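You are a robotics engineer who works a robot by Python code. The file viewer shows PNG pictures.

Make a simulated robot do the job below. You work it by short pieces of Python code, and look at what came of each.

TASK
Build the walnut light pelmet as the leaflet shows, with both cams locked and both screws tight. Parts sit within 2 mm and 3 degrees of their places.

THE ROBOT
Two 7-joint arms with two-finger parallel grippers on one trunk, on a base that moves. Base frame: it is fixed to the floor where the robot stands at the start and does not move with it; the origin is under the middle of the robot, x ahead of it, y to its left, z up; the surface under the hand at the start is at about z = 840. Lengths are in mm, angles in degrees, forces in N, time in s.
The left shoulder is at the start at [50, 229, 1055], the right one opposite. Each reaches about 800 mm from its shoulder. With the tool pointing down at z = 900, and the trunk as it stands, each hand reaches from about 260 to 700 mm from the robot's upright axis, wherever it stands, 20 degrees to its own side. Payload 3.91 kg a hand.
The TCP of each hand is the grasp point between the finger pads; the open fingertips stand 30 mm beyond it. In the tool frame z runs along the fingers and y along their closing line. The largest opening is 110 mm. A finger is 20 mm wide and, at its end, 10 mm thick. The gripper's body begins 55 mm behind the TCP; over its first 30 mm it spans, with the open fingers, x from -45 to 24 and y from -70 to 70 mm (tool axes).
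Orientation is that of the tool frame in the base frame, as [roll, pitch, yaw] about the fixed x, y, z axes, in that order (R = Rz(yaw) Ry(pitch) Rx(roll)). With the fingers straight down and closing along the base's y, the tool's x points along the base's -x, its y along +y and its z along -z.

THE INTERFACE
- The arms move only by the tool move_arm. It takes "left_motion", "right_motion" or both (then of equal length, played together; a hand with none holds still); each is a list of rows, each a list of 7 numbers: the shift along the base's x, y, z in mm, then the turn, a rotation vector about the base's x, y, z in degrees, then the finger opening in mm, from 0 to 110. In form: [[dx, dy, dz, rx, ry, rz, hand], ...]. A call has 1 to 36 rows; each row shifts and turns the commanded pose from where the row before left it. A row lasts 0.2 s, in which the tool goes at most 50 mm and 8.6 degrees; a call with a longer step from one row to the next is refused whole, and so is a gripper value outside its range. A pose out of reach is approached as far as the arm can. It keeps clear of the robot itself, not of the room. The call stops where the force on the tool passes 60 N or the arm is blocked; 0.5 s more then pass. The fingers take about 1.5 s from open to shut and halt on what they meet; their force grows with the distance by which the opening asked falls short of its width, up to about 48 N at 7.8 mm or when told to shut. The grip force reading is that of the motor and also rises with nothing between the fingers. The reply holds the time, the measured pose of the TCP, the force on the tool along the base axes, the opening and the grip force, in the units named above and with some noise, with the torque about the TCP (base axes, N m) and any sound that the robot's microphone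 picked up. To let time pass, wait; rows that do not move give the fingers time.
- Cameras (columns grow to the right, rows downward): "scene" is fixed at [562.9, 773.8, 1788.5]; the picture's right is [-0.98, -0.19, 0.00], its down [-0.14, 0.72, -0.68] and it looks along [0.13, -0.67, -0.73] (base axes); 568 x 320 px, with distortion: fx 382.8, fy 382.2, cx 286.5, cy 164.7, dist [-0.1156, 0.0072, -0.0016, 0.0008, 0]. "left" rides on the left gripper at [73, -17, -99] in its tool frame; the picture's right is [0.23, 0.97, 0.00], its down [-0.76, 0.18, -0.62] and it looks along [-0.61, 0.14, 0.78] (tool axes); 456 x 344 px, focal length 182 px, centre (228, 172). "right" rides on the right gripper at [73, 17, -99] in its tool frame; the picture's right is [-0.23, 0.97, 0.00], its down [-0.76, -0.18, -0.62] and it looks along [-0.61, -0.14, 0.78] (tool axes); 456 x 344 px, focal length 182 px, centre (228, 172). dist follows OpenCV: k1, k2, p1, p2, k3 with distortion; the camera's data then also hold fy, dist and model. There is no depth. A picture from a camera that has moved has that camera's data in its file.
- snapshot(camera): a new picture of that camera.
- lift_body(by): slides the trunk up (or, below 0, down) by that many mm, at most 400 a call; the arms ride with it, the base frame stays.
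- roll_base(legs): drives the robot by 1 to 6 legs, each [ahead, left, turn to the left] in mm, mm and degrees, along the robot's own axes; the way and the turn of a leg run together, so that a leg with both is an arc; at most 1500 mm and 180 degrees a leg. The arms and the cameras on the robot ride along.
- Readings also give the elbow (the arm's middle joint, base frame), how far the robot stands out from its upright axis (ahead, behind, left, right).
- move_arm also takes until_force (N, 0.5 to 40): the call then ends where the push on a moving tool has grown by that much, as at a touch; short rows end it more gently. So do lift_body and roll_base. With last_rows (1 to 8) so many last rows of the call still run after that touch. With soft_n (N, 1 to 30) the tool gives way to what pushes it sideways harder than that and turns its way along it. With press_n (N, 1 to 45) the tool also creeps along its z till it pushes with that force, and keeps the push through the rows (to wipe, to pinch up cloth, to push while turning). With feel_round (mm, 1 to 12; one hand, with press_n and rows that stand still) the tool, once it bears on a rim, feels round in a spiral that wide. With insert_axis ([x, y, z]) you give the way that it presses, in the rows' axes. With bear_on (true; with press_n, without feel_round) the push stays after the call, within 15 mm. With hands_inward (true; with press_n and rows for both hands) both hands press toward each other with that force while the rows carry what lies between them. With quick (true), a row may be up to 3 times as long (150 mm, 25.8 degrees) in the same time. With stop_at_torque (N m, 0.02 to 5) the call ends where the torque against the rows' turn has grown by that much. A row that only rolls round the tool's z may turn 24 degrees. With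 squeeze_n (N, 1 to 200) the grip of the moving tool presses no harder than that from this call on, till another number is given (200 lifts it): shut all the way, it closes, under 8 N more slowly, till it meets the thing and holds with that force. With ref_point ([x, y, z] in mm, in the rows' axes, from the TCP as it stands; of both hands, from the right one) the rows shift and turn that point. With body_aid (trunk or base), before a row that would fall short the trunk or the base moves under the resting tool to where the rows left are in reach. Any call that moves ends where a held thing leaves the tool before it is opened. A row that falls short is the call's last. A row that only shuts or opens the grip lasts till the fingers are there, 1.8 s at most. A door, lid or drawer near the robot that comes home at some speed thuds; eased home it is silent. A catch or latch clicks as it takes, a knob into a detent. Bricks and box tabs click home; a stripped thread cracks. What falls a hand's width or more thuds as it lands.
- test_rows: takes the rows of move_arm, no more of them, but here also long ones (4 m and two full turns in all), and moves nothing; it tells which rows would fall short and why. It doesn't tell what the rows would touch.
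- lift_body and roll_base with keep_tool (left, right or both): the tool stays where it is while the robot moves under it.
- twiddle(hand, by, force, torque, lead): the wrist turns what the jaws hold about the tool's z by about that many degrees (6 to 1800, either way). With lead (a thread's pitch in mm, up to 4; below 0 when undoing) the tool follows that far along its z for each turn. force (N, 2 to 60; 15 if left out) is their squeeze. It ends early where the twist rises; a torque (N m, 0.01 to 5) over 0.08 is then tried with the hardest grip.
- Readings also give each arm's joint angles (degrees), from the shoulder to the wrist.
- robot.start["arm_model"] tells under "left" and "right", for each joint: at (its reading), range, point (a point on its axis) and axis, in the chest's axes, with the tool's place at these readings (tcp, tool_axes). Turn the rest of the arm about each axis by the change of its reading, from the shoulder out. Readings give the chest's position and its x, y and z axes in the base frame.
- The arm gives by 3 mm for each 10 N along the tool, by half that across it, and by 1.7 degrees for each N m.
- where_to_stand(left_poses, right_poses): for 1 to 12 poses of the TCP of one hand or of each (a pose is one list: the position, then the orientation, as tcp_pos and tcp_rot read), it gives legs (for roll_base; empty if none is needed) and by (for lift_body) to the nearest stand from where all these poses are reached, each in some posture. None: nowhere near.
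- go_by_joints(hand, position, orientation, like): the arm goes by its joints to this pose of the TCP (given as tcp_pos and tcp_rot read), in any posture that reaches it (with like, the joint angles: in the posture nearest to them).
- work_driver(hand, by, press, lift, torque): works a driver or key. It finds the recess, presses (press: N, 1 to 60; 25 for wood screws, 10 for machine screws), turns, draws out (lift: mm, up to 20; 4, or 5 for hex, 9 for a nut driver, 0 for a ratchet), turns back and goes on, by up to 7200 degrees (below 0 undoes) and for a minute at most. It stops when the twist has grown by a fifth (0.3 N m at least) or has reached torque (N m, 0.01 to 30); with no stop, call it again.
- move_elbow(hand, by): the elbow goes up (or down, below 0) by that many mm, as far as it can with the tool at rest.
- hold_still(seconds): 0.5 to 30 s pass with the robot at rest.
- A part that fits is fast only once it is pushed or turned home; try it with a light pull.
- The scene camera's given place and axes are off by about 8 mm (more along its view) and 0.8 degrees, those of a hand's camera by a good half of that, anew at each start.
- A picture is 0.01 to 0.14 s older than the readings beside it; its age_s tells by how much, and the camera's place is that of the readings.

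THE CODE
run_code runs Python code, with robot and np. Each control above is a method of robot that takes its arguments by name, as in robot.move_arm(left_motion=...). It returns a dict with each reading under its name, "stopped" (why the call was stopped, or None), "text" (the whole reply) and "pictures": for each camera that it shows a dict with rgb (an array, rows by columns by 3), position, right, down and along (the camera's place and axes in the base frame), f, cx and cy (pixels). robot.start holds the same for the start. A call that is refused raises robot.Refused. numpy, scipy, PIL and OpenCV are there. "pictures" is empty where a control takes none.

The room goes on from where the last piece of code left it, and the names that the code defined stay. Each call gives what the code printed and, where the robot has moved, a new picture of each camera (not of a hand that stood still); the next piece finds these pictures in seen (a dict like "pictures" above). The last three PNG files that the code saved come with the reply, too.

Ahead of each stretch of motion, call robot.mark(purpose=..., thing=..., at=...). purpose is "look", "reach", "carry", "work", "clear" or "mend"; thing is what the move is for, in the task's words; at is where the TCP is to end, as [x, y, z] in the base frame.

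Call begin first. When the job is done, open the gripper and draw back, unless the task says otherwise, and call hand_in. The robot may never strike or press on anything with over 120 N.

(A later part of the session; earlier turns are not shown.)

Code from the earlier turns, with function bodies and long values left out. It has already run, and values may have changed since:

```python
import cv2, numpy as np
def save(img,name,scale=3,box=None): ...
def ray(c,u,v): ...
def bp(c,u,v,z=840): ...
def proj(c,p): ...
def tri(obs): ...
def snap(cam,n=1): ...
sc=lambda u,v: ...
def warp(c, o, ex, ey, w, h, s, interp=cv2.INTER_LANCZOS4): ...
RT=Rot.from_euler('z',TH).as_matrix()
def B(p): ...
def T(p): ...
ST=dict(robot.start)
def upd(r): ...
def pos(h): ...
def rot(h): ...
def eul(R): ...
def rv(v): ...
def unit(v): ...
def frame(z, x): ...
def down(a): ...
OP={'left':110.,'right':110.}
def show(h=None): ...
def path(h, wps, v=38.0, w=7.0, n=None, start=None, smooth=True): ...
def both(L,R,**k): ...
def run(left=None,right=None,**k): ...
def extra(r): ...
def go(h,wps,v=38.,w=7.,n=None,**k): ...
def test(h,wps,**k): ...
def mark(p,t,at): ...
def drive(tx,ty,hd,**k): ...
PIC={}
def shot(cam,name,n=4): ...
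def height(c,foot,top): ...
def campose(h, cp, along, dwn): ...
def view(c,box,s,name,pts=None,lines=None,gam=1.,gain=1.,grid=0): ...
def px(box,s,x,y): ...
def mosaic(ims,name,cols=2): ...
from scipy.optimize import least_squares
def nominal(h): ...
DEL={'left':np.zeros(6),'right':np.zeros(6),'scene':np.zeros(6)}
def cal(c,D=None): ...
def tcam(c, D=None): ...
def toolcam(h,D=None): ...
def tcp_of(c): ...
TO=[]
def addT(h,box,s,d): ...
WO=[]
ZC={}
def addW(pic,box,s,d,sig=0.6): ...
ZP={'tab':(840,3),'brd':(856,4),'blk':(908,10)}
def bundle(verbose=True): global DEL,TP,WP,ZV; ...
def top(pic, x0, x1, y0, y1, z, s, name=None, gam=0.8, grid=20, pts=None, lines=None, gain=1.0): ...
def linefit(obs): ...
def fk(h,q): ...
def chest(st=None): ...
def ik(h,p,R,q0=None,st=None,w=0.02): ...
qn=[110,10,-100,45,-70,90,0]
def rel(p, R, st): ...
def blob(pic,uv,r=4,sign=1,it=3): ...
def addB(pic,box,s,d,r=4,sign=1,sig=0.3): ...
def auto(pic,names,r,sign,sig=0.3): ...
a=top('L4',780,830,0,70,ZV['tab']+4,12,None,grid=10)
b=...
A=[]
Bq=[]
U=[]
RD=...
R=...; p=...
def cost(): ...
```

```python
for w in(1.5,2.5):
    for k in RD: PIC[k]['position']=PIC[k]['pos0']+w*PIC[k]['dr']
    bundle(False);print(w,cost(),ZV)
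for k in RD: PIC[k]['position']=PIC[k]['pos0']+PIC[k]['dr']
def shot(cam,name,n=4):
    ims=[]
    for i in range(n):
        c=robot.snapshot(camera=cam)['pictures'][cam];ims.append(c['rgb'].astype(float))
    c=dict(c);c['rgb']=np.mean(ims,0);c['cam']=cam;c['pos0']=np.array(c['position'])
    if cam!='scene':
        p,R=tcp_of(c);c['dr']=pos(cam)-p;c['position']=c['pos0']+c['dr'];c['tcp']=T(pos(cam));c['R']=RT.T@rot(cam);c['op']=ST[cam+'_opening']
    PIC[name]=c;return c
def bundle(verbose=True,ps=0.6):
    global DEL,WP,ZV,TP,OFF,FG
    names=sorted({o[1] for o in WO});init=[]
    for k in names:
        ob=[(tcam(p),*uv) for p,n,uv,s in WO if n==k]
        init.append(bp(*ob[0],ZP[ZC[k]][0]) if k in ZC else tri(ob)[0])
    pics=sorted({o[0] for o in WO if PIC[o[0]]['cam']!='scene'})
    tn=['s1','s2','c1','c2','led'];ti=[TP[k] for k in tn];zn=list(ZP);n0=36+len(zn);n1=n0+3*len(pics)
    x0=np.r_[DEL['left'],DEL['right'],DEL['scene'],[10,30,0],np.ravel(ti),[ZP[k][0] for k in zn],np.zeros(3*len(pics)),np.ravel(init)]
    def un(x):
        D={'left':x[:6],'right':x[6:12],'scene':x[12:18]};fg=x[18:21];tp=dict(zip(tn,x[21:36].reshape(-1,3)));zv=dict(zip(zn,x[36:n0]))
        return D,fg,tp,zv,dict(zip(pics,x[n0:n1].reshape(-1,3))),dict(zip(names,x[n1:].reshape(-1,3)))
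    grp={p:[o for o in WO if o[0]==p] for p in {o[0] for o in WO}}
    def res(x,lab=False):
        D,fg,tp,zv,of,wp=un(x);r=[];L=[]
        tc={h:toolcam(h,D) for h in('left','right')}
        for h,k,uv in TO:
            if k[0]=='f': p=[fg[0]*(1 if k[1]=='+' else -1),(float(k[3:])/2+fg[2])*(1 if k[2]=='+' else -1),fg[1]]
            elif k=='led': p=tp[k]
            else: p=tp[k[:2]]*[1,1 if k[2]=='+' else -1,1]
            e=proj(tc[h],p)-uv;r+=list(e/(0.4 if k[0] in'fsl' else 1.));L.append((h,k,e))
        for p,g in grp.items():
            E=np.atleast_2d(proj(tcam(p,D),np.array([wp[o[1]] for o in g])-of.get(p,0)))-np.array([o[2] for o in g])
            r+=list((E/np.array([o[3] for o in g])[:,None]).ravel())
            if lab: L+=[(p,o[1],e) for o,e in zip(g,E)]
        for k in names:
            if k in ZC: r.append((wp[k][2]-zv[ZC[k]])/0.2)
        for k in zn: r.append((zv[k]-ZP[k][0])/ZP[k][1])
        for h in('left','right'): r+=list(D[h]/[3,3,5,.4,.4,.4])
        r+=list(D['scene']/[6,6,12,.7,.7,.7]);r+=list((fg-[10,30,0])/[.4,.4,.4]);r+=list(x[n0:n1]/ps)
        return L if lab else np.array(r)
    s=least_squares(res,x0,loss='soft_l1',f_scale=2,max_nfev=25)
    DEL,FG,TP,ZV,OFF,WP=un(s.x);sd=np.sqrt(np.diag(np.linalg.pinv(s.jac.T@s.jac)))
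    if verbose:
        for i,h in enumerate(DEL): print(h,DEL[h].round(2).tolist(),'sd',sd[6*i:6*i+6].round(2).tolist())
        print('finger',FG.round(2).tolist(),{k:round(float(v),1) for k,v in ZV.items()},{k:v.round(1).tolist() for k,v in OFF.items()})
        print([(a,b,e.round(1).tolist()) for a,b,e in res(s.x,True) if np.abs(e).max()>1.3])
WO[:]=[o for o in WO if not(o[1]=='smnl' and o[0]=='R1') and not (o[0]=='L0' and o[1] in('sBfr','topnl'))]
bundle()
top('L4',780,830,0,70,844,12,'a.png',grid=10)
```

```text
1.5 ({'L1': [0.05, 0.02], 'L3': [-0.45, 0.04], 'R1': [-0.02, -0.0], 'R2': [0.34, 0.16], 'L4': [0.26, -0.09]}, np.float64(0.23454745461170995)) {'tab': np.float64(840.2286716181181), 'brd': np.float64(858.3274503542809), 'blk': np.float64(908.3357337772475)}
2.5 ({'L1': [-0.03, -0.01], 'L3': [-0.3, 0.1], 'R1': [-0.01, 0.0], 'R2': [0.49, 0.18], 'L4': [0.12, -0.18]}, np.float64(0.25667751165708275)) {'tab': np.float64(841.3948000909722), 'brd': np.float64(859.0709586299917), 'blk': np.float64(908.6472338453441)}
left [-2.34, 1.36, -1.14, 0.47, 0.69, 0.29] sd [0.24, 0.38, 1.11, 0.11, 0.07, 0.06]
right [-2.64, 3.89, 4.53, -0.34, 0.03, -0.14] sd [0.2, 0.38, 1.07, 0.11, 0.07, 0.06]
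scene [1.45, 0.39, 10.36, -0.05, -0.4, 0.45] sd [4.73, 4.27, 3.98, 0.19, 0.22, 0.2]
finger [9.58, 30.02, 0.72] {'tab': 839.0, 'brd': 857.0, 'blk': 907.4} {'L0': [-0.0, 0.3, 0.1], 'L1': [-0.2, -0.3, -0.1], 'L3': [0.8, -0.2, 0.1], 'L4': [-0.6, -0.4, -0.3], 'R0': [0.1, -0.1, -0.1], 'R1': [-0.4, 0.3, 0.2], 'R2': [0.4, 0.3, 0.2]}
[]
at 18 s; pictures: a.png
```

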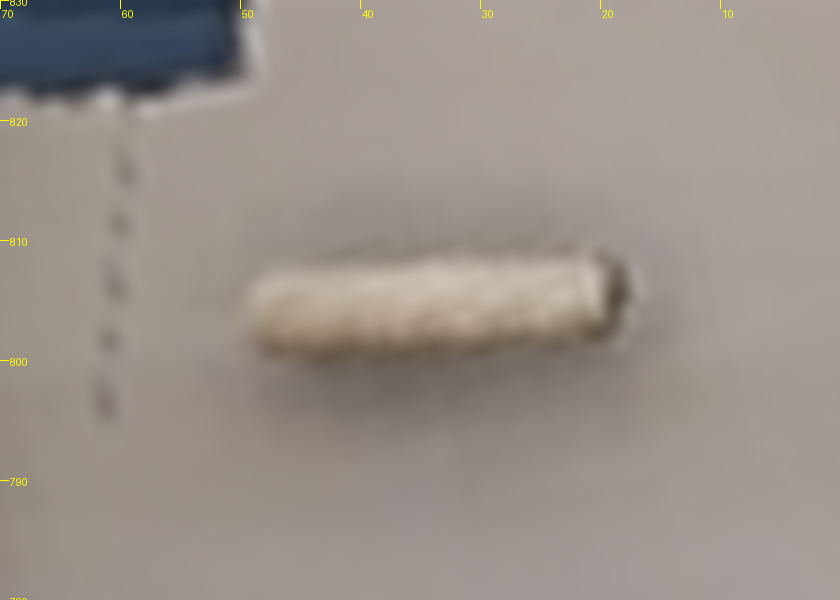

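```python
mark('reach','dowel',[805,23.5,871])
r=upd(robot.move_elbow(hand='left',by=85));extra(r);show('left')
go('left',[([805,23.5,877],down(-87),22)],v=25);show('left')
shot('left','L5',4)
r=go('left',[([805,23.5,866],None,None)],v=2,until_force=3);show('left')
```

```text
left T [810.   19.3 960. ] z [-0.002, -0.002, -1.0] x [0.0, -1.0, 0.002] op 30.1 gf 0.1 F [ 0.6  0.2 -0.2] M [0.0, -0.01, -0.02]
    j [108.6, 1.8, -122.9, 66.0, -58.1, 70.7, -36.6] elbow [ 627.   238.4 1241.1]
base T [275.8  19.8] hd -0.1 chest z 1150.9 t 19.4 stopped None
  >> left joints allow a turn about the tool's z of: [140.0, -210.0]
left T [803.   24.2 877.2] z [-0.0, 0.003, -1.0] x [0.052, -0.999, -0.003] op 21.6 gf 0.1 F [-0.2  0.3  0. ] M [-0.02, 0.03, -0.03]
    j [100.9, 1.1, -126.7, 66.8, -63.0, 62.7, -31.4] elbow [ 635.9  234.8 1199. ]
base T [275.8  19.8] hd -0.1 chest z 1151.0 t 20.9 stopped None
STOP stopped in row 7 (left hand): the force on the tool changed by as much as was asked; the commanded pose now lies on the row's line, as far along as the tool got
  >> left joints allow a turn about the tool's z of: [140.0, -210.0]
  >> stopped in row 7 (left hand): the force on the tool changed by as much as was asked; the commanded pose now lies on the row's line, as far along as the tool got
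left T [806.5  23.2 869.3] z [-0.0, 0.003, -1.0] x [0.052, -0.999, -0.003] op 21.6 gf 0.1 F [-0.5  0.5  1.5] M [0.01, -0.03, 0.0]
    j [99.7, 0.7, -126.9, 65.3, -63.2, 62.5, -32.0] elbow [ 638.   233.6 1193. ]
base T [275.8  19.8] hd -0.1 chest z 1150.9 t 22.9 stopped stopped in row 7 (left hand): the force on the tool changed by as much as was asked; the commanded pose now lies on the row's line, as far along as the tool got
at 23 s; pictures: scene, left
```

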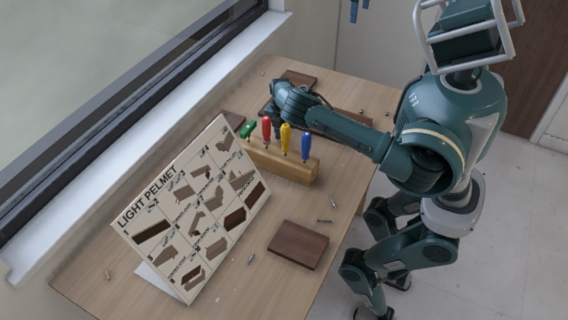

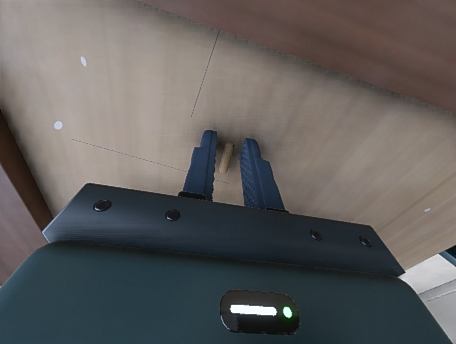

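```python
shot('left','L6',4)
ZP['tab']=(839.6,0.5)
def off(pic,names,r=5,sign=1):
    # true minus read position of the camera, from known blobs
    c=tcam(pic);uv=np.array([blob(pic,proj(c,WP[k]),r,sign) for k in names]);Pw=np.array([WP[k] for k in names])
    s=least_squares(lambda d:np.r_[((proj(c,Pw-d)-uv)/0.3).ravel(),d/2],np.zeros(3));return s.x,np.abs(s.fun[:-3]*0.3).max().round(2)
for k in('L4','L5','L6'): print(k,off(k,['sp1','sp6','sp7'],6),'dr',T(PIC[k]['dr']))
mosaic([top('L5',780,830,0,70,843.6,12,None,grid=10),top('L6',780,830,0,70,843.6,12,None,grid=10)],'a.png')
```

```text
L4 (array([-0.7, -0.4, -0.4]), np.float64(0.08)) dr [-1.9  1.1  0.5]
L5 (array([-0.9, -1. , -0.1]), np.float64(0.17)) dr [-0.7  1.3  0.2]
L6 (array([-1.3, -0.2,  0.1]), np.float64(0.22)) dr [ 0.6  1.5 -0.2]
at 23 s; pictures: a.png
```

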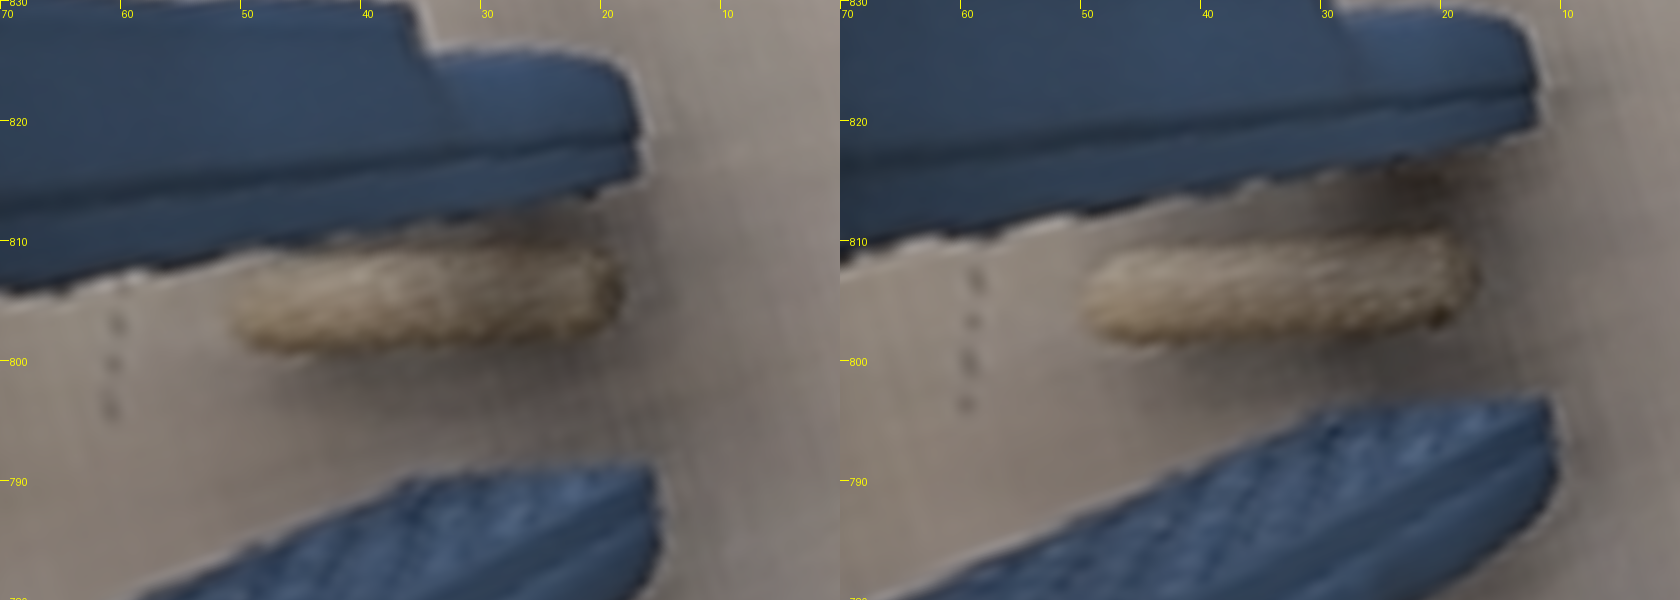

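```python
def step(h,d=(0,0,0),r=(0,0,0),o=None,n=1):
    o=OP[h] if o is None else o
    return [[float(a) for a in list(B(d)/n)+list(B(r)/n)+[o]] for i in range(n)]
def grip(h,o,d=None,**k):
    rows=(step(h,d) if d is not None else [])+step(h,o=o)
    return run(**{h:rows},**k)
def extra(r):
    for l in r['text'].split('\n'):
        key=l.split(':')[0]
        if key.startswith(('left_','right_','chest','stands','robot x','trunk travel','stopped in','left joints','right joints')) or key=='t': continue
        print('  >>',l)
grip('left',0,d=(0,0,0.7));show('left')
mark('carry','dowel',[640,20,1120])
go('left',[([806,23,900],None,None)],v=15);show('left')
shot('left','L7',4)
view(PIC['L7'],(185,115,275,195),10,'a.png',gam=0.6,lines=[proj(toolcam('left'),[[10,sg*4,-10],[10,sg*4,30],[-10,sg*4,30],[-10,sg*4,-10]]) for sg in(-1,1)],pts=proj(toolcam('left'),[[5,0,26.5],[-25,0,26.5]]))
```

```text
left T [805.1  23.6 872.7] z [-0.002, 0.003, -1.0] x [0.052, -0.999, -0.003] op 6.0 gf 47.8 F [-0.4 -0.3  1. ] M [-0.04, -0.02, -0.04]
    j [99.8, 0.7, -126.8, 65.4, -63.2, 62.6, -32.0] elbow [ 638.   233.6 1193. ]
base T [275.8  19.8] hd -0.1 chest z 1151.0 t 23.5 stopped None
left T [805.7  22.7 898.5] z [-0.0, 0.003, -1.0] x [0.052, -0.999, -0.003] op 6.0 gf 47.8 F [-0.5  0.2  0. ] M [0.01, -0.01, -0.01]
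    j [102.7, 1.6, -125.3, 66.7, -62.2, 65.0, -31.8] elbow [ 632.5  235.6 1207.4]
base T [275.8  19.8] hd -0.1 chest z 1151.0 t 24.7 stopped None
at 25 s; pictures: scene, left, a.png
```

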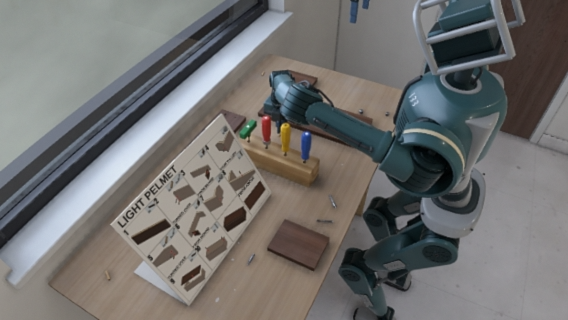

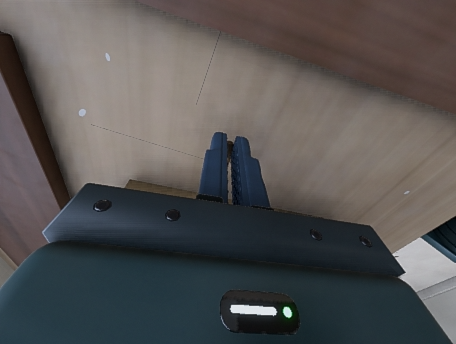

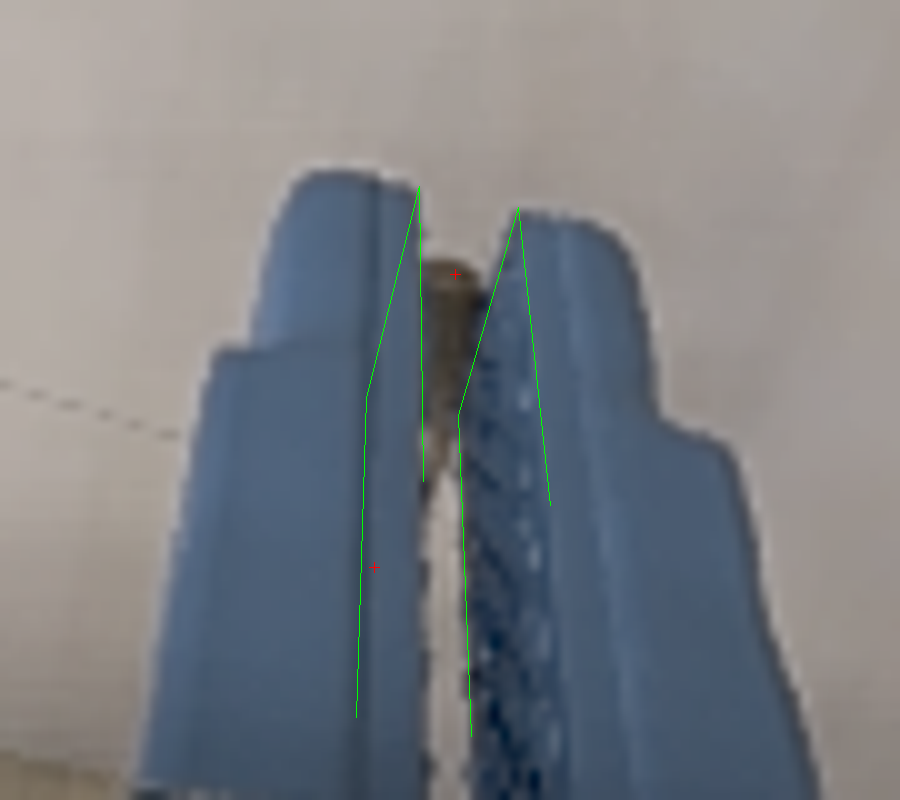

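```python
def horiz(az,el=0.,roll=0.):
    a,e=np.radians(az),np.radians(el);z=np.array([np.cos(a)*np.cos(e),np.sin(a)*np.cos(e),-np.sin(e)])
    x=np.array([np.cos(a)*np.sin(e),np.sin(a)*np.sin(e),np.cos(e)]);return frame(z,rv(z*roll)@x)
wp=[([790,20,1080],down(-87),None),([760,40,1130],horiz(-70,50),None),([740,60,1130],horiz(-50),None)]
test('left',wp)
stB=(280,70,55,1151)
q0=np.array(ST['right_joint angles'])
for az,pp in[(200,[950,40,1130]),(170,[980,40,1130])]:
    q1,e,el,wr=ik('right',pp,down(az),q0=qn,st=stB);print(q1,e,el,wr)
    c,Rc=chest(stB)
    for f in np.linspace(0,1,7):
        a,b,pts=fk('right',q0+f*(q1-q0));print('  ',Rc@a+c,Rc@b[:,2],Rc@pts[3]+c)
print(ik('right',[1022,190,870],down(90),q0=qn,st=stB))
print(ik('right',[1022,190,870],down(90),st=stB))
```

```text
every row is in reach
[ 147.2   82.7 -122.5   81.6  -87.1  115.  -147.5] 0.0 [ 769.  -163.3 1192.2] [ 950.1   40.1 1320. ]
   [ 762.   221.6 1229.4] [-0.  0. -1.] [ 713.9  -70.5 1366.9]
   [ 847.9   90.4 1256.6] [ 0.1  0.1 -1. ] [ 689.1 -172.5 1341.2]
   [ 890.3  -14.3 1215.9] [ 0.   0.2 -1. ] [ 681.5 -236.8 1274.9]
   [ 910.6  -46.2 1143.5] [-0.1  0.3 -1. ] [ 696.5 -252.3 1202.3]
   [ 922.7  -17.2 1092.3] [-0.2  0.3 -0.9] [ 726.9 -228.4 1156.5]
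   [ 934.3   26.1 1088.4] [-0.1  0.2 -1. ] [ 756.8 -189.6 1154.8]
   [ 950.   40. 1130.] [ 0.  0. -1.] [ 769.  -163.3 1192.2]
[ 128.7   79.8 -104.    72.4  -91.1  115.  -123.5] 0.0 [ 778.3 -143.6 1193.5] [ 980.1   40.  1320. ]
   [ 762.   221.6 1229.4] [-0.  0. -1.] [ 713.9  -70.5 1366.9]
   [ 852.3  100.2 1257.6] [ 0.1  0.1 -1. ] [ 695.7 -164.8 1340.4]
   [ 902.6   -3.3 1223.8] [ 0.1  0.2 -1. ] [ 691.6 -224.8 1279.6]
   [ 930.1  -44.6 1155.8] [-0.   0.3 -1. ] [ 706.1 -241.1 1212.4]
   [ 947.8  -26.4 1101.2] [-0.1  0.3 -1. ] [ 734.  -219.7 1166.8]
   [ 963.3   15.3 1090.4] [-0.1  0.2 -1. ] [ 763.  -179.4 1160.2]
   [ 980.   40. 1130.] [-0.  0. -1.] [ 778.3 -143.6 1193.5]
(array([  88.6,   55.4, -110.2,   48. ,  -75.9,   73.7,  -44.2]), 0.0, array([ 806.3,   -3.9, 1139.4]), array([1022.,  190., 1060.]))
(array([-66. , 141.7,   0.1,  57.9, -18.6,  49.6, -59.3]), 14.6, array([ 785.8,   58.2, 1231.8]), array([1004.7,  180.3, 1065.7]))
at 25 s; pictures: scene
```

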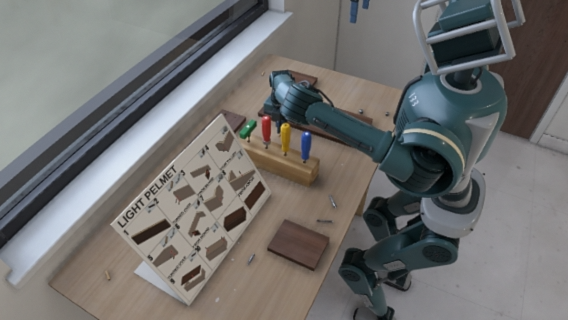

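```python
mark('carry','dowel',[740,60,1130])
go('left',wp);show('left')
mark('reach','front board (fascia)',[975,50,1110])
drive(*stB[:3]);show()
shot('right','R3')
q1,e,el,wr=ik('right',[975,50,1110],down(180),q0=[120,75,-104,72,-90,105,-130]);print(q1,e)
def joints(h,p,R,like):
    r=upd(robot.go_by_joints(hand=h,position=[float(a) for a in B(p)],orientation=[float(a) for a in eul(R)],like=[float(a) for a in like]));extra(r);return r
joints('right',[975,50,1110],down(180),q1);show('right')
shot('right','R4')
view(PIC['R3'],(0,0,456,230),4,'l.png');view(PIC['R4'],(0,0,456,230),4,'r.png')
```

```text
left T [ 741.4   60.2 1130.6] z [0.643, -0.766, -0.0] x [-0.0, -0.0, 1.0] op 6.0 gf 48.1 F [-1.1 -0.   0.5] M [-0.01, -0.03, 0.0]
    j [65.2, 52.8, -66.6, 129.9, -164.4, 26.2, 62.5] elbow [ 516.8  478.6 1071.5]
base T [275.8  19.8] hd -0.1 chest z 1149.2 t 29.6 stopped None
  >> stops so far: 1
left T [ 649.6  339.9 1129.6] z [0.961, -0.277, -0.001] x [0.002, 0.0, 1.0] op 6.0 gf 48.1 F [ 0.3 -0.1  0.9] M [0.01, 0.03, 0.02]
    j [65.1, 52.8, -66.7, 130.0, -164.4, 26.2, 62.5] elbow [ 225.3  564.9 1072.7]
right T [ 789.6   11.7 1228.4] z [0.001, -0.001, -1.0] x [-0.835, -0.55, 0.0] op 109.9 gf 0.1 F [0.4 0.4 0.4] M [0.01, 0.0, 0.01]
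    j [-17.3, 135.9, 37.3, 93.0, -45.6, 97.5, -151.6] elbow [ 637.  -242.9 1367.1]
base T [284.3  48. ] hd 33.4 chest z 1149.2 t 35.9 stopped stopped in leg 1: the robot was blocked (the scanner: something stands in the base's way); the commanded pose is now the measured one
[ 109.8   39.8  -98.9   50.5  -80.7  102.6 -136.1] 0.0
  >> stops so far: 1
right T [ 975.3   49.  1111. ] z [0.002, 0.0, -1.0] x [-1.0, 0.0, -0.002] op 109.9 gf 0.1 F [-0.2  0.4  0.5] M [0.01, 0.03, 0.0]
    j [108.2, 40.5, -95.2, 51.6, -83.3, 103.7, -135.4] elbow [ 754.1 -140.3 1225.7]
base T [284.3  48. ] hd 33.4 chest z 1151.3 t 40.8 stopped None
at 41 s; pictures: scene, right, left, l.png, r.png
```

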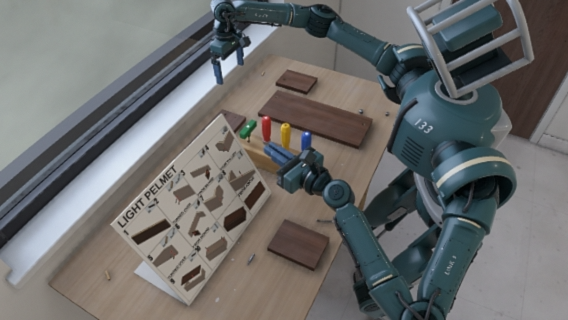

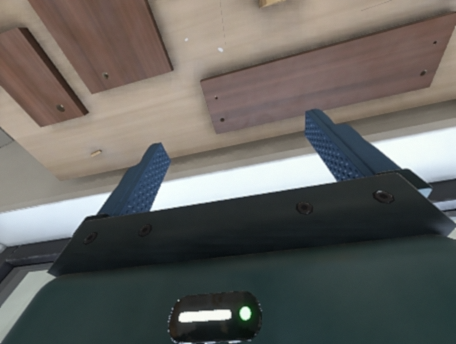

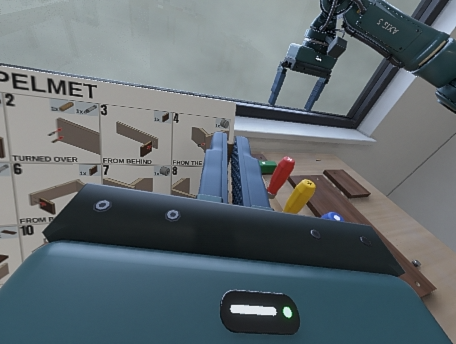

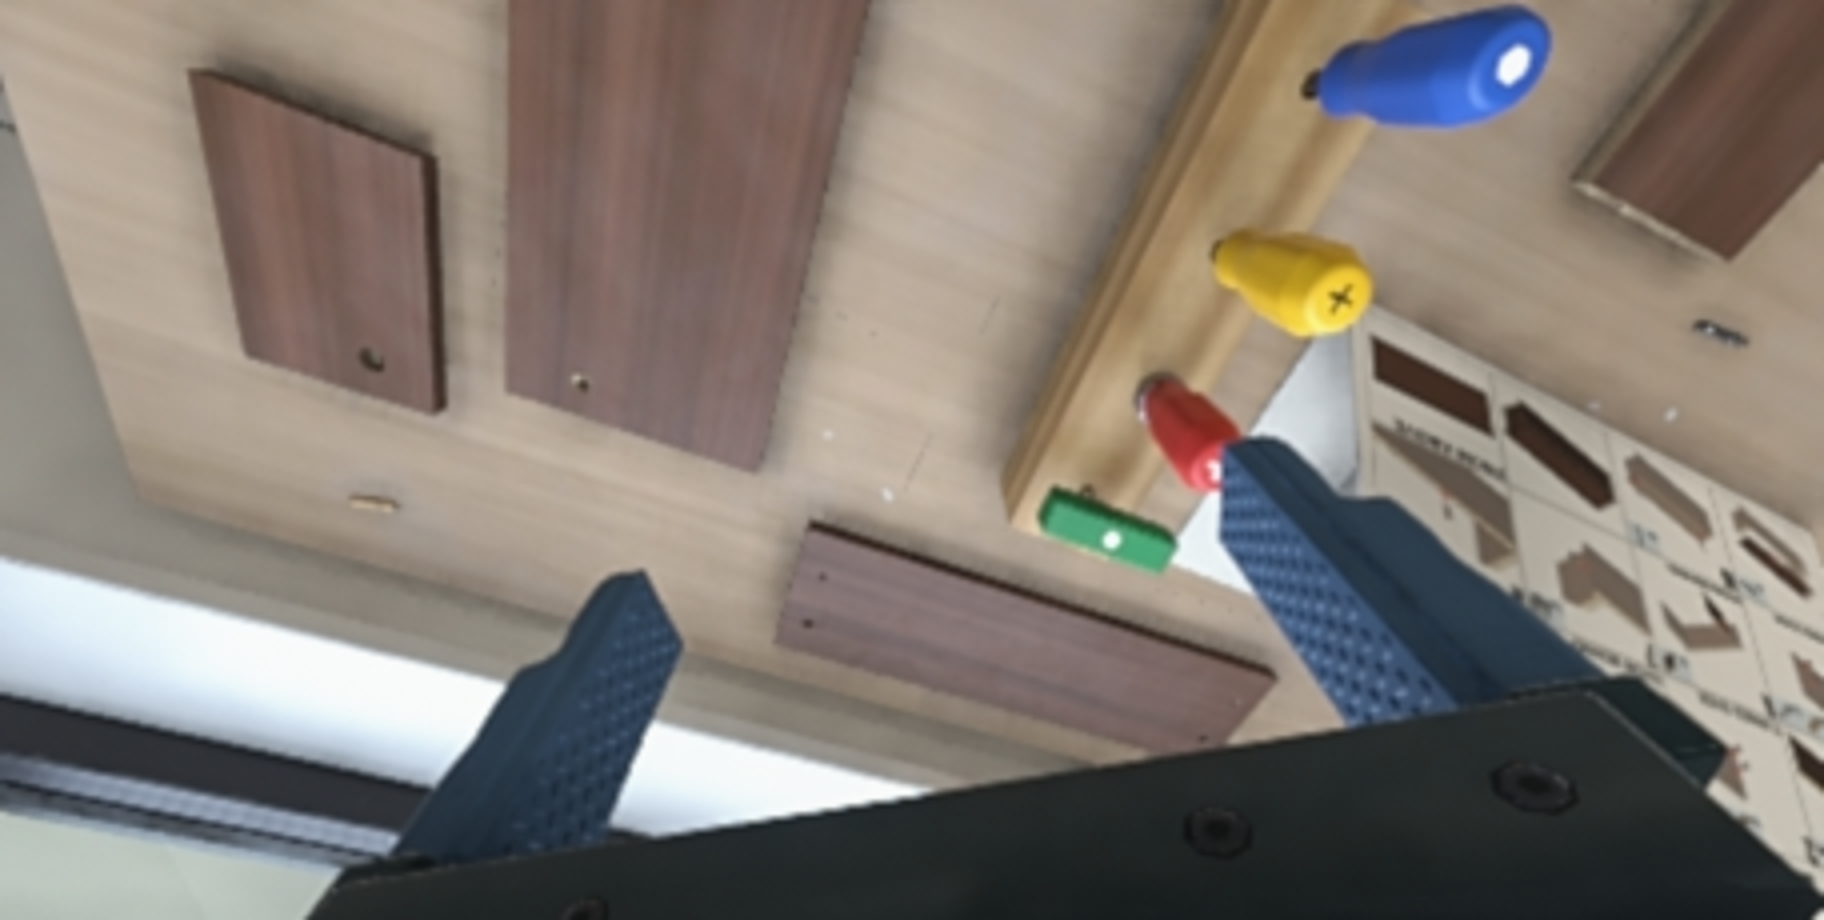

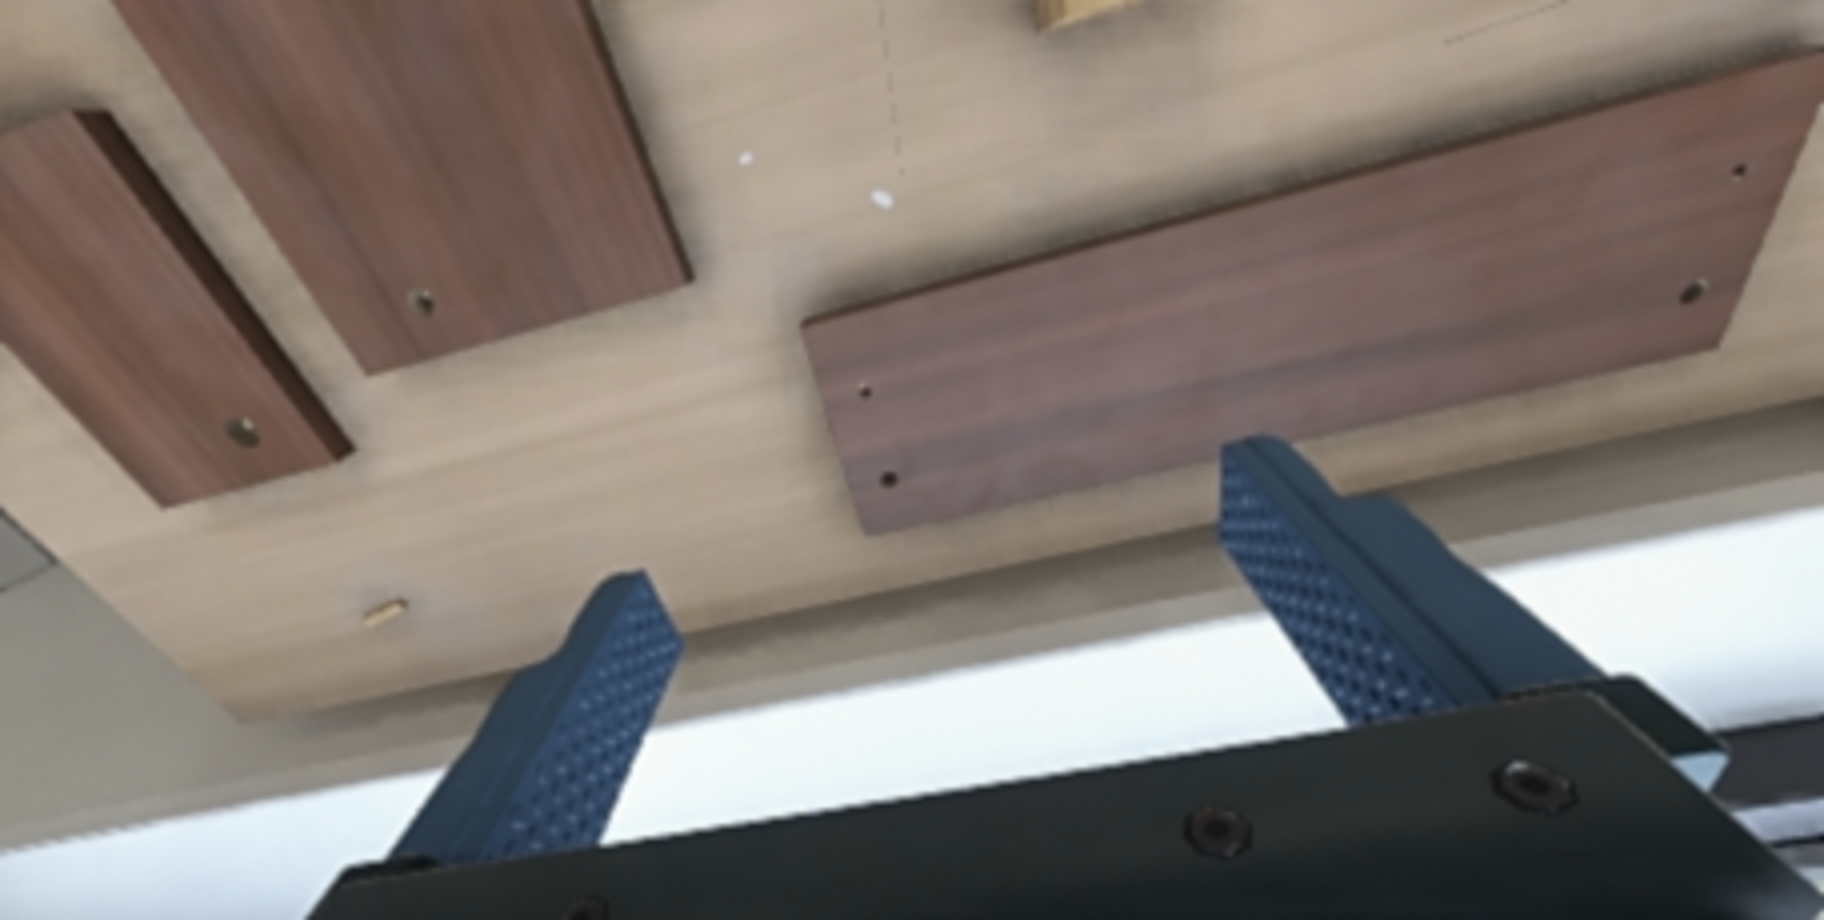

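```python
addB('R3',(0,0),4,{'sp6':(828,435),'sp7':(887,494),'sp2':(1670,414),'sp3':(1595,405)},3)
addB('R4',(0,0),4,{'sp6':(745,158),'sp7':(881,199)},4)
addB('R3',(0,0),4,{'fA':(807,623),'fB':(822,577),'fC':(1203,739),'smh':(371,358)},4,-1,0.4)
addB('R4',(0,0),4,{'fA':(888,479),'fB':(865,391),'fC':(1691,292),'fD':(1739,170),'smh':(242,431)},5,-1,0.4)
addW('R3',(0,0),4,{'smnr':(189,71),'smnl':(425,155),'smfr':(245,355),'smfl':(434,413),'topfr':(506,391),'topfl':(756,472),'toph2':(580,382),'ffr':(775,642),'fnr':(810,526),'fnl':(1275,679)})
addW('R4',(0,0),4,{'smnl':(75,113),'smfr':(162,508),'smfl':(337,461),'topfr':(368,377),'topfl':(688,282),'toph2':(421,301),'ffr':(865,535),'fnr':(802,326),'ffl':(1719,349)})
for k in('fC','fD','toph2','fnl','ffl'): ZC[k]='brd'
bundle()
for k in sorted(WP): print(k,WP[k],end='; ')
top('R4',930,1120,-30,420,ZV['brd'],4,'a.png')
for st in[(278,220,33.4,1151),(278,250,33.4,1151),(278,250,33.4,1120)]:
    print(st,ik('right',[1022,185,871],down(90),q0=[100,40,-120,40,-60,70,-40],st=st))
```

```text
left [-2.42, 1.65, -2.16, 0.48, 0.71, 0.31] sd [0.23, 0.36, 0.81, 0.09, 0.06, 0.06]
right [-2.55, 4.25, 3.53, -0.27, -0.03, -0.15] sd [0.18, 0.34, 0.78, 0.09, 0.07, 0.05]
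scene [2.28, -0.4, 9.06, -0.09, -0.45, 0.41] sd [4.76, 4.25, 3.93, 0.19, 0.22, 0.2]
finger [9.64, 29.94, 1.08] {'tab': 839.4, 'brd': 856.6, 'blk': 907.9} {'L0': [-0.1, 0.3, 0.1], 'L1': [0.0, -0.0, -0.2], 'L3': [0.9, -0.2, 0.0], 'L4': [-0.7, -0.4, -0.6], 'R0': [0.1, -0.2, -0.1], 'R1': [0.0, 0.4, 0.2], 'R2': [1.1, 0.2, 0.6], 'R3': [0.0, -0.2, 0.2], 'R4': [-1.8, 0.0, 0.2]}
[('S0', 'sBnl', [0.2, 1.4]), ('R3', 'fC', [-0.1, -4.3])]
blkL [622.4 183.  907.9]; blkR [622.4 113.3 907.9]; fA [1047.    16.7  856.6]; fB [1003.5   16.1  856.6]; fC [1044.6  376.7  856.6]; fD [998.9 376.  856.6]; ffl [1071.9  398.4  856.6]; ffr [1074.1   -2.8  856.6]; fnl [967.  390.5 856.6]; fnr [969.4  -3.1 856.6]; hB [658.3 147.4 907.9]; hY [725.8 147.9 907.9]; sBfl [629.8 439.4 856.6]; sBfr [630.3 333.9 856.6]; sBnl [488.7 438.2 856.6]; sBnr [489.4 334.6 856.6]; smfl [ 976.5 -249.4  856.6]; smfr [ 977.8 -355.3  856.6]; smh [ 955.  -284.1  856.6]; smnl [ 836.3 -249.6  856.5]; smnr [ 837.6 -355.2  856.6]; sp1 [567.4  41.  839.4]; sp2 [701.3 508.3 839.4]; sp3 [714.2 456.  839.4]; sp4 [649.3 582.1 839.4]; sp5 [674.1 626.5 839.4]; sp6 [907.5  -9.3 839.4]; sp7 [933.5  41.7 839.4]; tblL [452.  813.3 839.4]; tblR [ 465.8 -462.6  839.4]; tip2 [550.4 288.3 843. ]; topfl [942.7 -47.5 856.6]; topfr [ 944.9 -206.2  856.6]; toph [ 565.8 -166.1  856.6]; toph2 [ 923.2 -162.7  856.6]; topnl [544.  -52.4 856.6]; topnr [ 545.9 -209.3  856.6]; (278, 220, 33.4, 1151) (array([  89.6,   34.4, -121.8,   32.2,  -62.2,   73.2,  -62.8]), 0.0, array([ 756. ,   68.1, 1138.6]), array([1022.,  185., 1061.]))
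(278, 250, 33.4, 1151) (array([  91. ,   39.2, -122.6,   36.8,  -63. ,   72.1,  -63.5]), 0.0, array([ 756.1,   72.1, 1144.5]), array([1022.,  185., 1061.]))
(278, 250, 33.4, 1120) (array([  95.2,   40.5, -123.1,   39.6,  -63.9,   74.8,  -62.2]), 0.0, array([ 755.5,   64.7, 1131.3]), array([1022.,  185., 1061.]))
at 41 s; pictures: a.png
```

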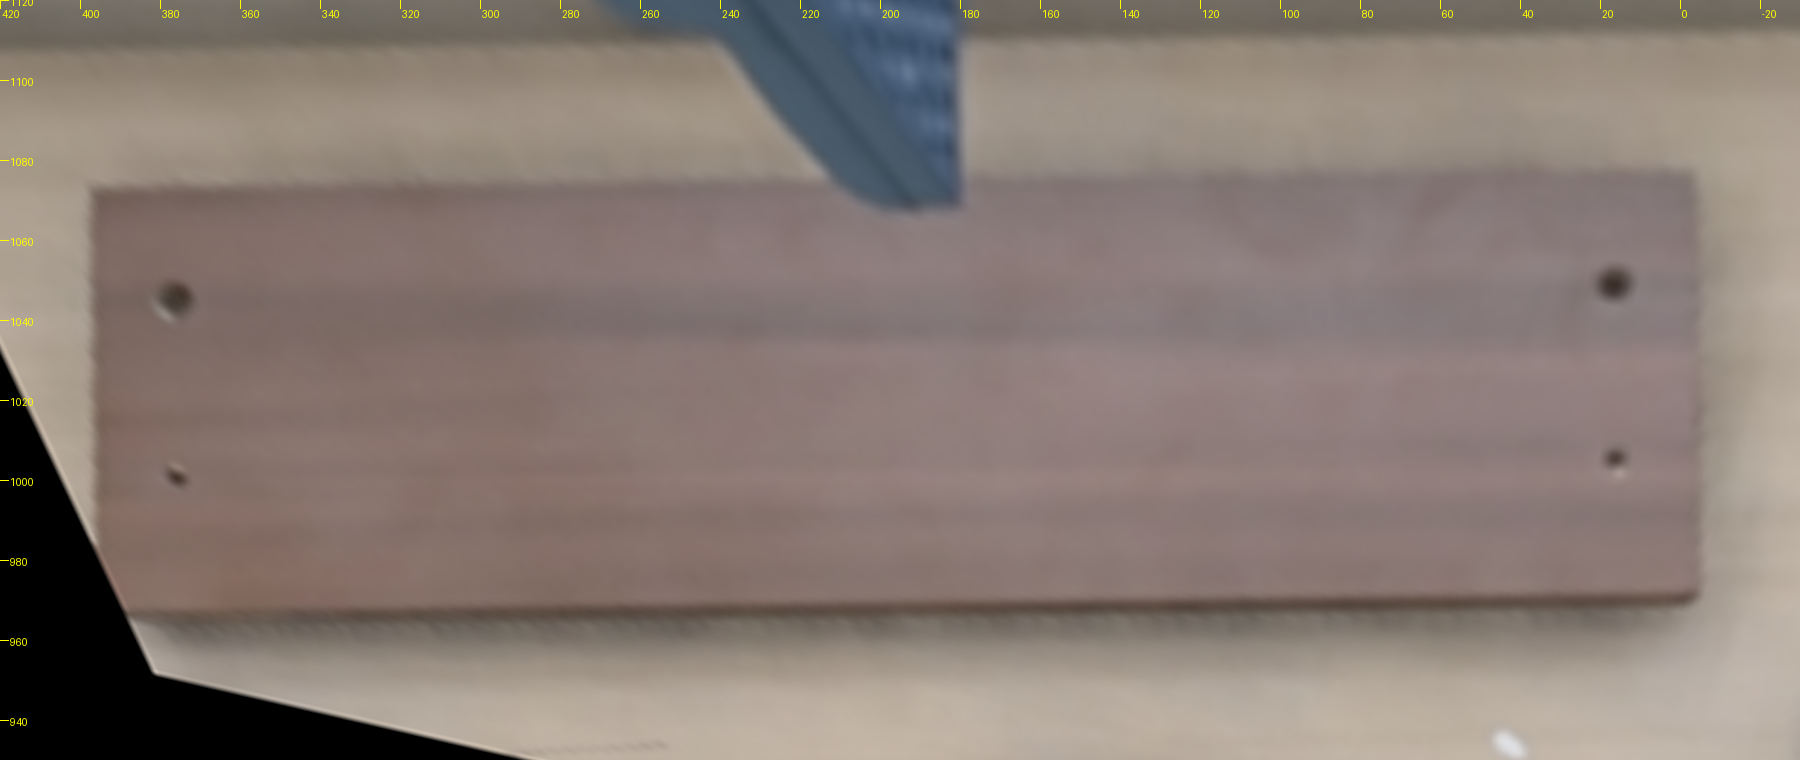

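```python
WO[:]=[o for o in WO if not(o[0]=='R3' and o[1]=='fC')]
mark('reach','front board (fascia)',[1021,195,871])
r=drive(278,240,33.4);show()
if not r['stopped']:
    shot('right','R5');view(PIC['R5'],(0,0,456,230),4,'l.png')
    wp=[([1000,215,1060],down(125),None),([1021,195,940],down(90.5),None)]
    test('right',wp+[([1021,195,871],None,None)])
```

```text
>> stops so far: 1
left T [ 644.   529.5 1128.9] z [0.959, -0.282, -0.0] x [0.0, 0.0, 1.0] op 6.0 gf 48.0 F [ 0.1  0.2 -0.4] M [0.01, 0.0, -0.01]
    j [64.4, 52.7, -66.1, 130.0, -164.1, 26.2, 61.8] elbow [ 220.5  756.9 1071.7]
right T [ 970.   239.1 1110.4] z [0.002, -0.0, -1.0] x [-1.0, 0.002, -0.002] op 109.9 gf 0.0 F [ 0.3 -0.3  0.2] M [0.0, 0.03, -0.03]
    j [108.1, 40.5, -95.2, 51.5, -83.3, 103.6, -135.4] elbow [ 748.4   47.3 1225.4]
base T [279.8 238.5] hd 33.3 chest z 1151.4 t 43.2 stopped None
every row is in reach
at 43 s; pictures: scene, right, left, l.png
```

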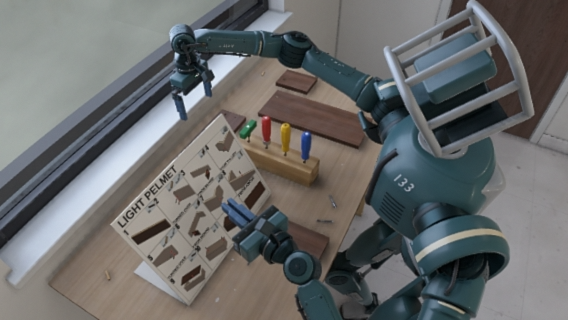

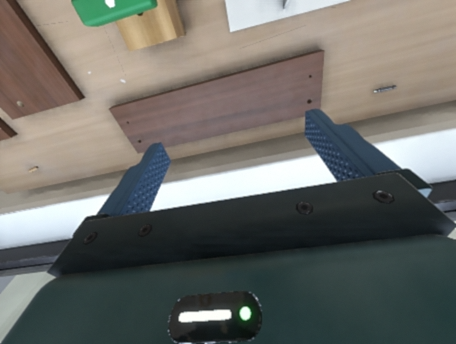

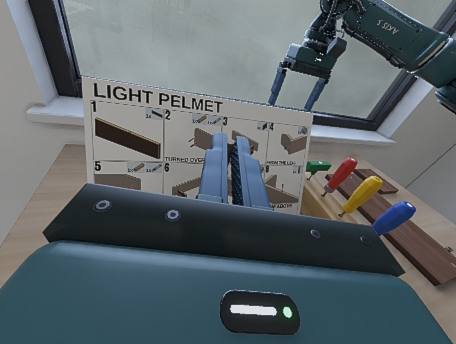

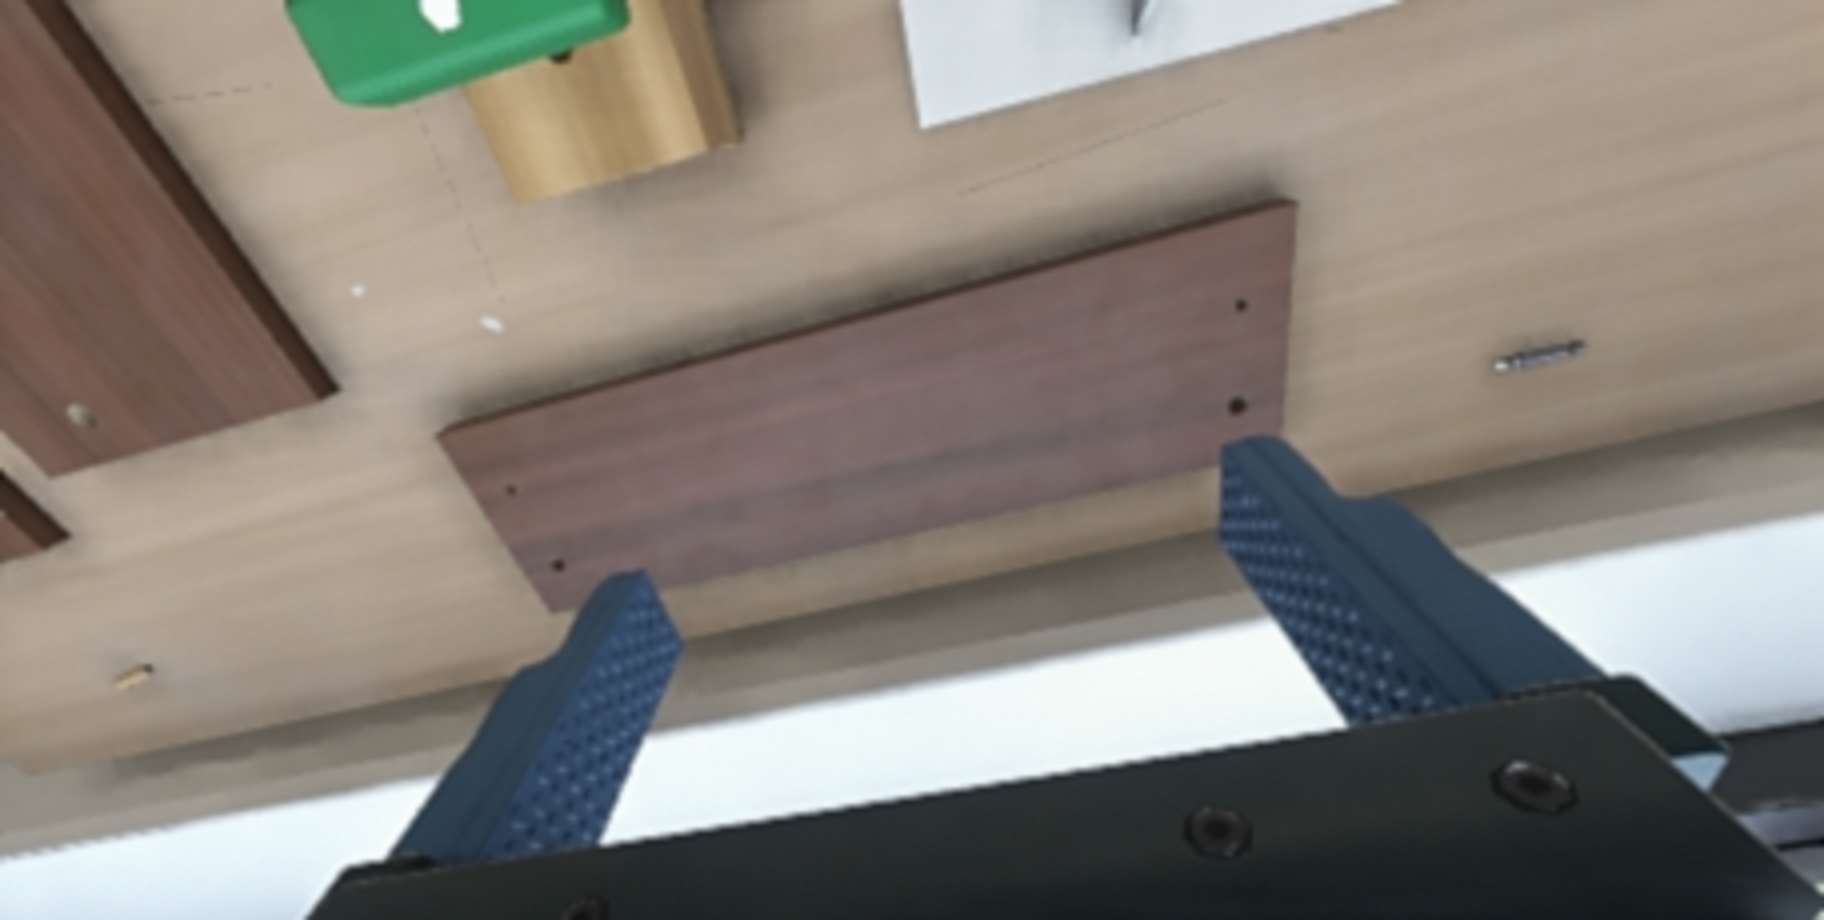

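```python
addB('R5',(0,0),4,{'sp6':(357,290),'sp7':(491,324)},4)
addB('R5',(0,0),4,{'fA':(558,565),'fB':(511,490),'fC':(1237,405),'fD':(1241,305)},4,-1,0.4)
print('bolt2',bp(tcam('R5'),*px((0,0),4,1495,367),843),bp(tcam('R5'),*px((0,0),4,1586,346),843))
go('right',[([1000,215,1060],down(125),None),([1021,195,960],down(90.5),None),([1021,195,905],None,None)],v=30);show('right')
shot('right','R6')
tc=tcam('R6')
E=[[969.4,-3.1],[1074.1,-2.8],[1071.4,397],[966.7,397]]
fl=[proj(tc,[[*E[i],856.6],[*E[(i+1)%4],856.6]]) for i in (0,)]+[proj(tc,[[969.4,-3.1,856.6],[967.6,260,856.6]]),proj(tc,[[1074.1,-2.8,856.6],[1072.3,260,856.6]])]
view(PIC['R6'],(60,0,400,230),5,'a.png',lines=fl)
top('R6',950,1100,100,300,ZV['brd'],6,'b.png',grid=10)
```

```text
bolt2 [1059.7  499.2  843. ] [1059.3  538.2  843. ]
  >> stops so far: 1
right T [1021.2  195.1  905.7] z [0.002, 0.004, -1.0] x [-0.014, 1.0, 0.003] op 109.9 gf 0.1 F [ 0.1  0.6 -0.2] M [0.03, -0.03, 0.01]
    j [86.5, 40.2, -96.7, 38.5, -84.5, 82.3, -59.3] elbow [ 754.8   58.1 1137.2]
base T [279.7 238.8] hd 33.2 chest z 1151.4 t 46.9 stopped None
at 47 s; pictures: scene, right, left, a.png, b.png
```

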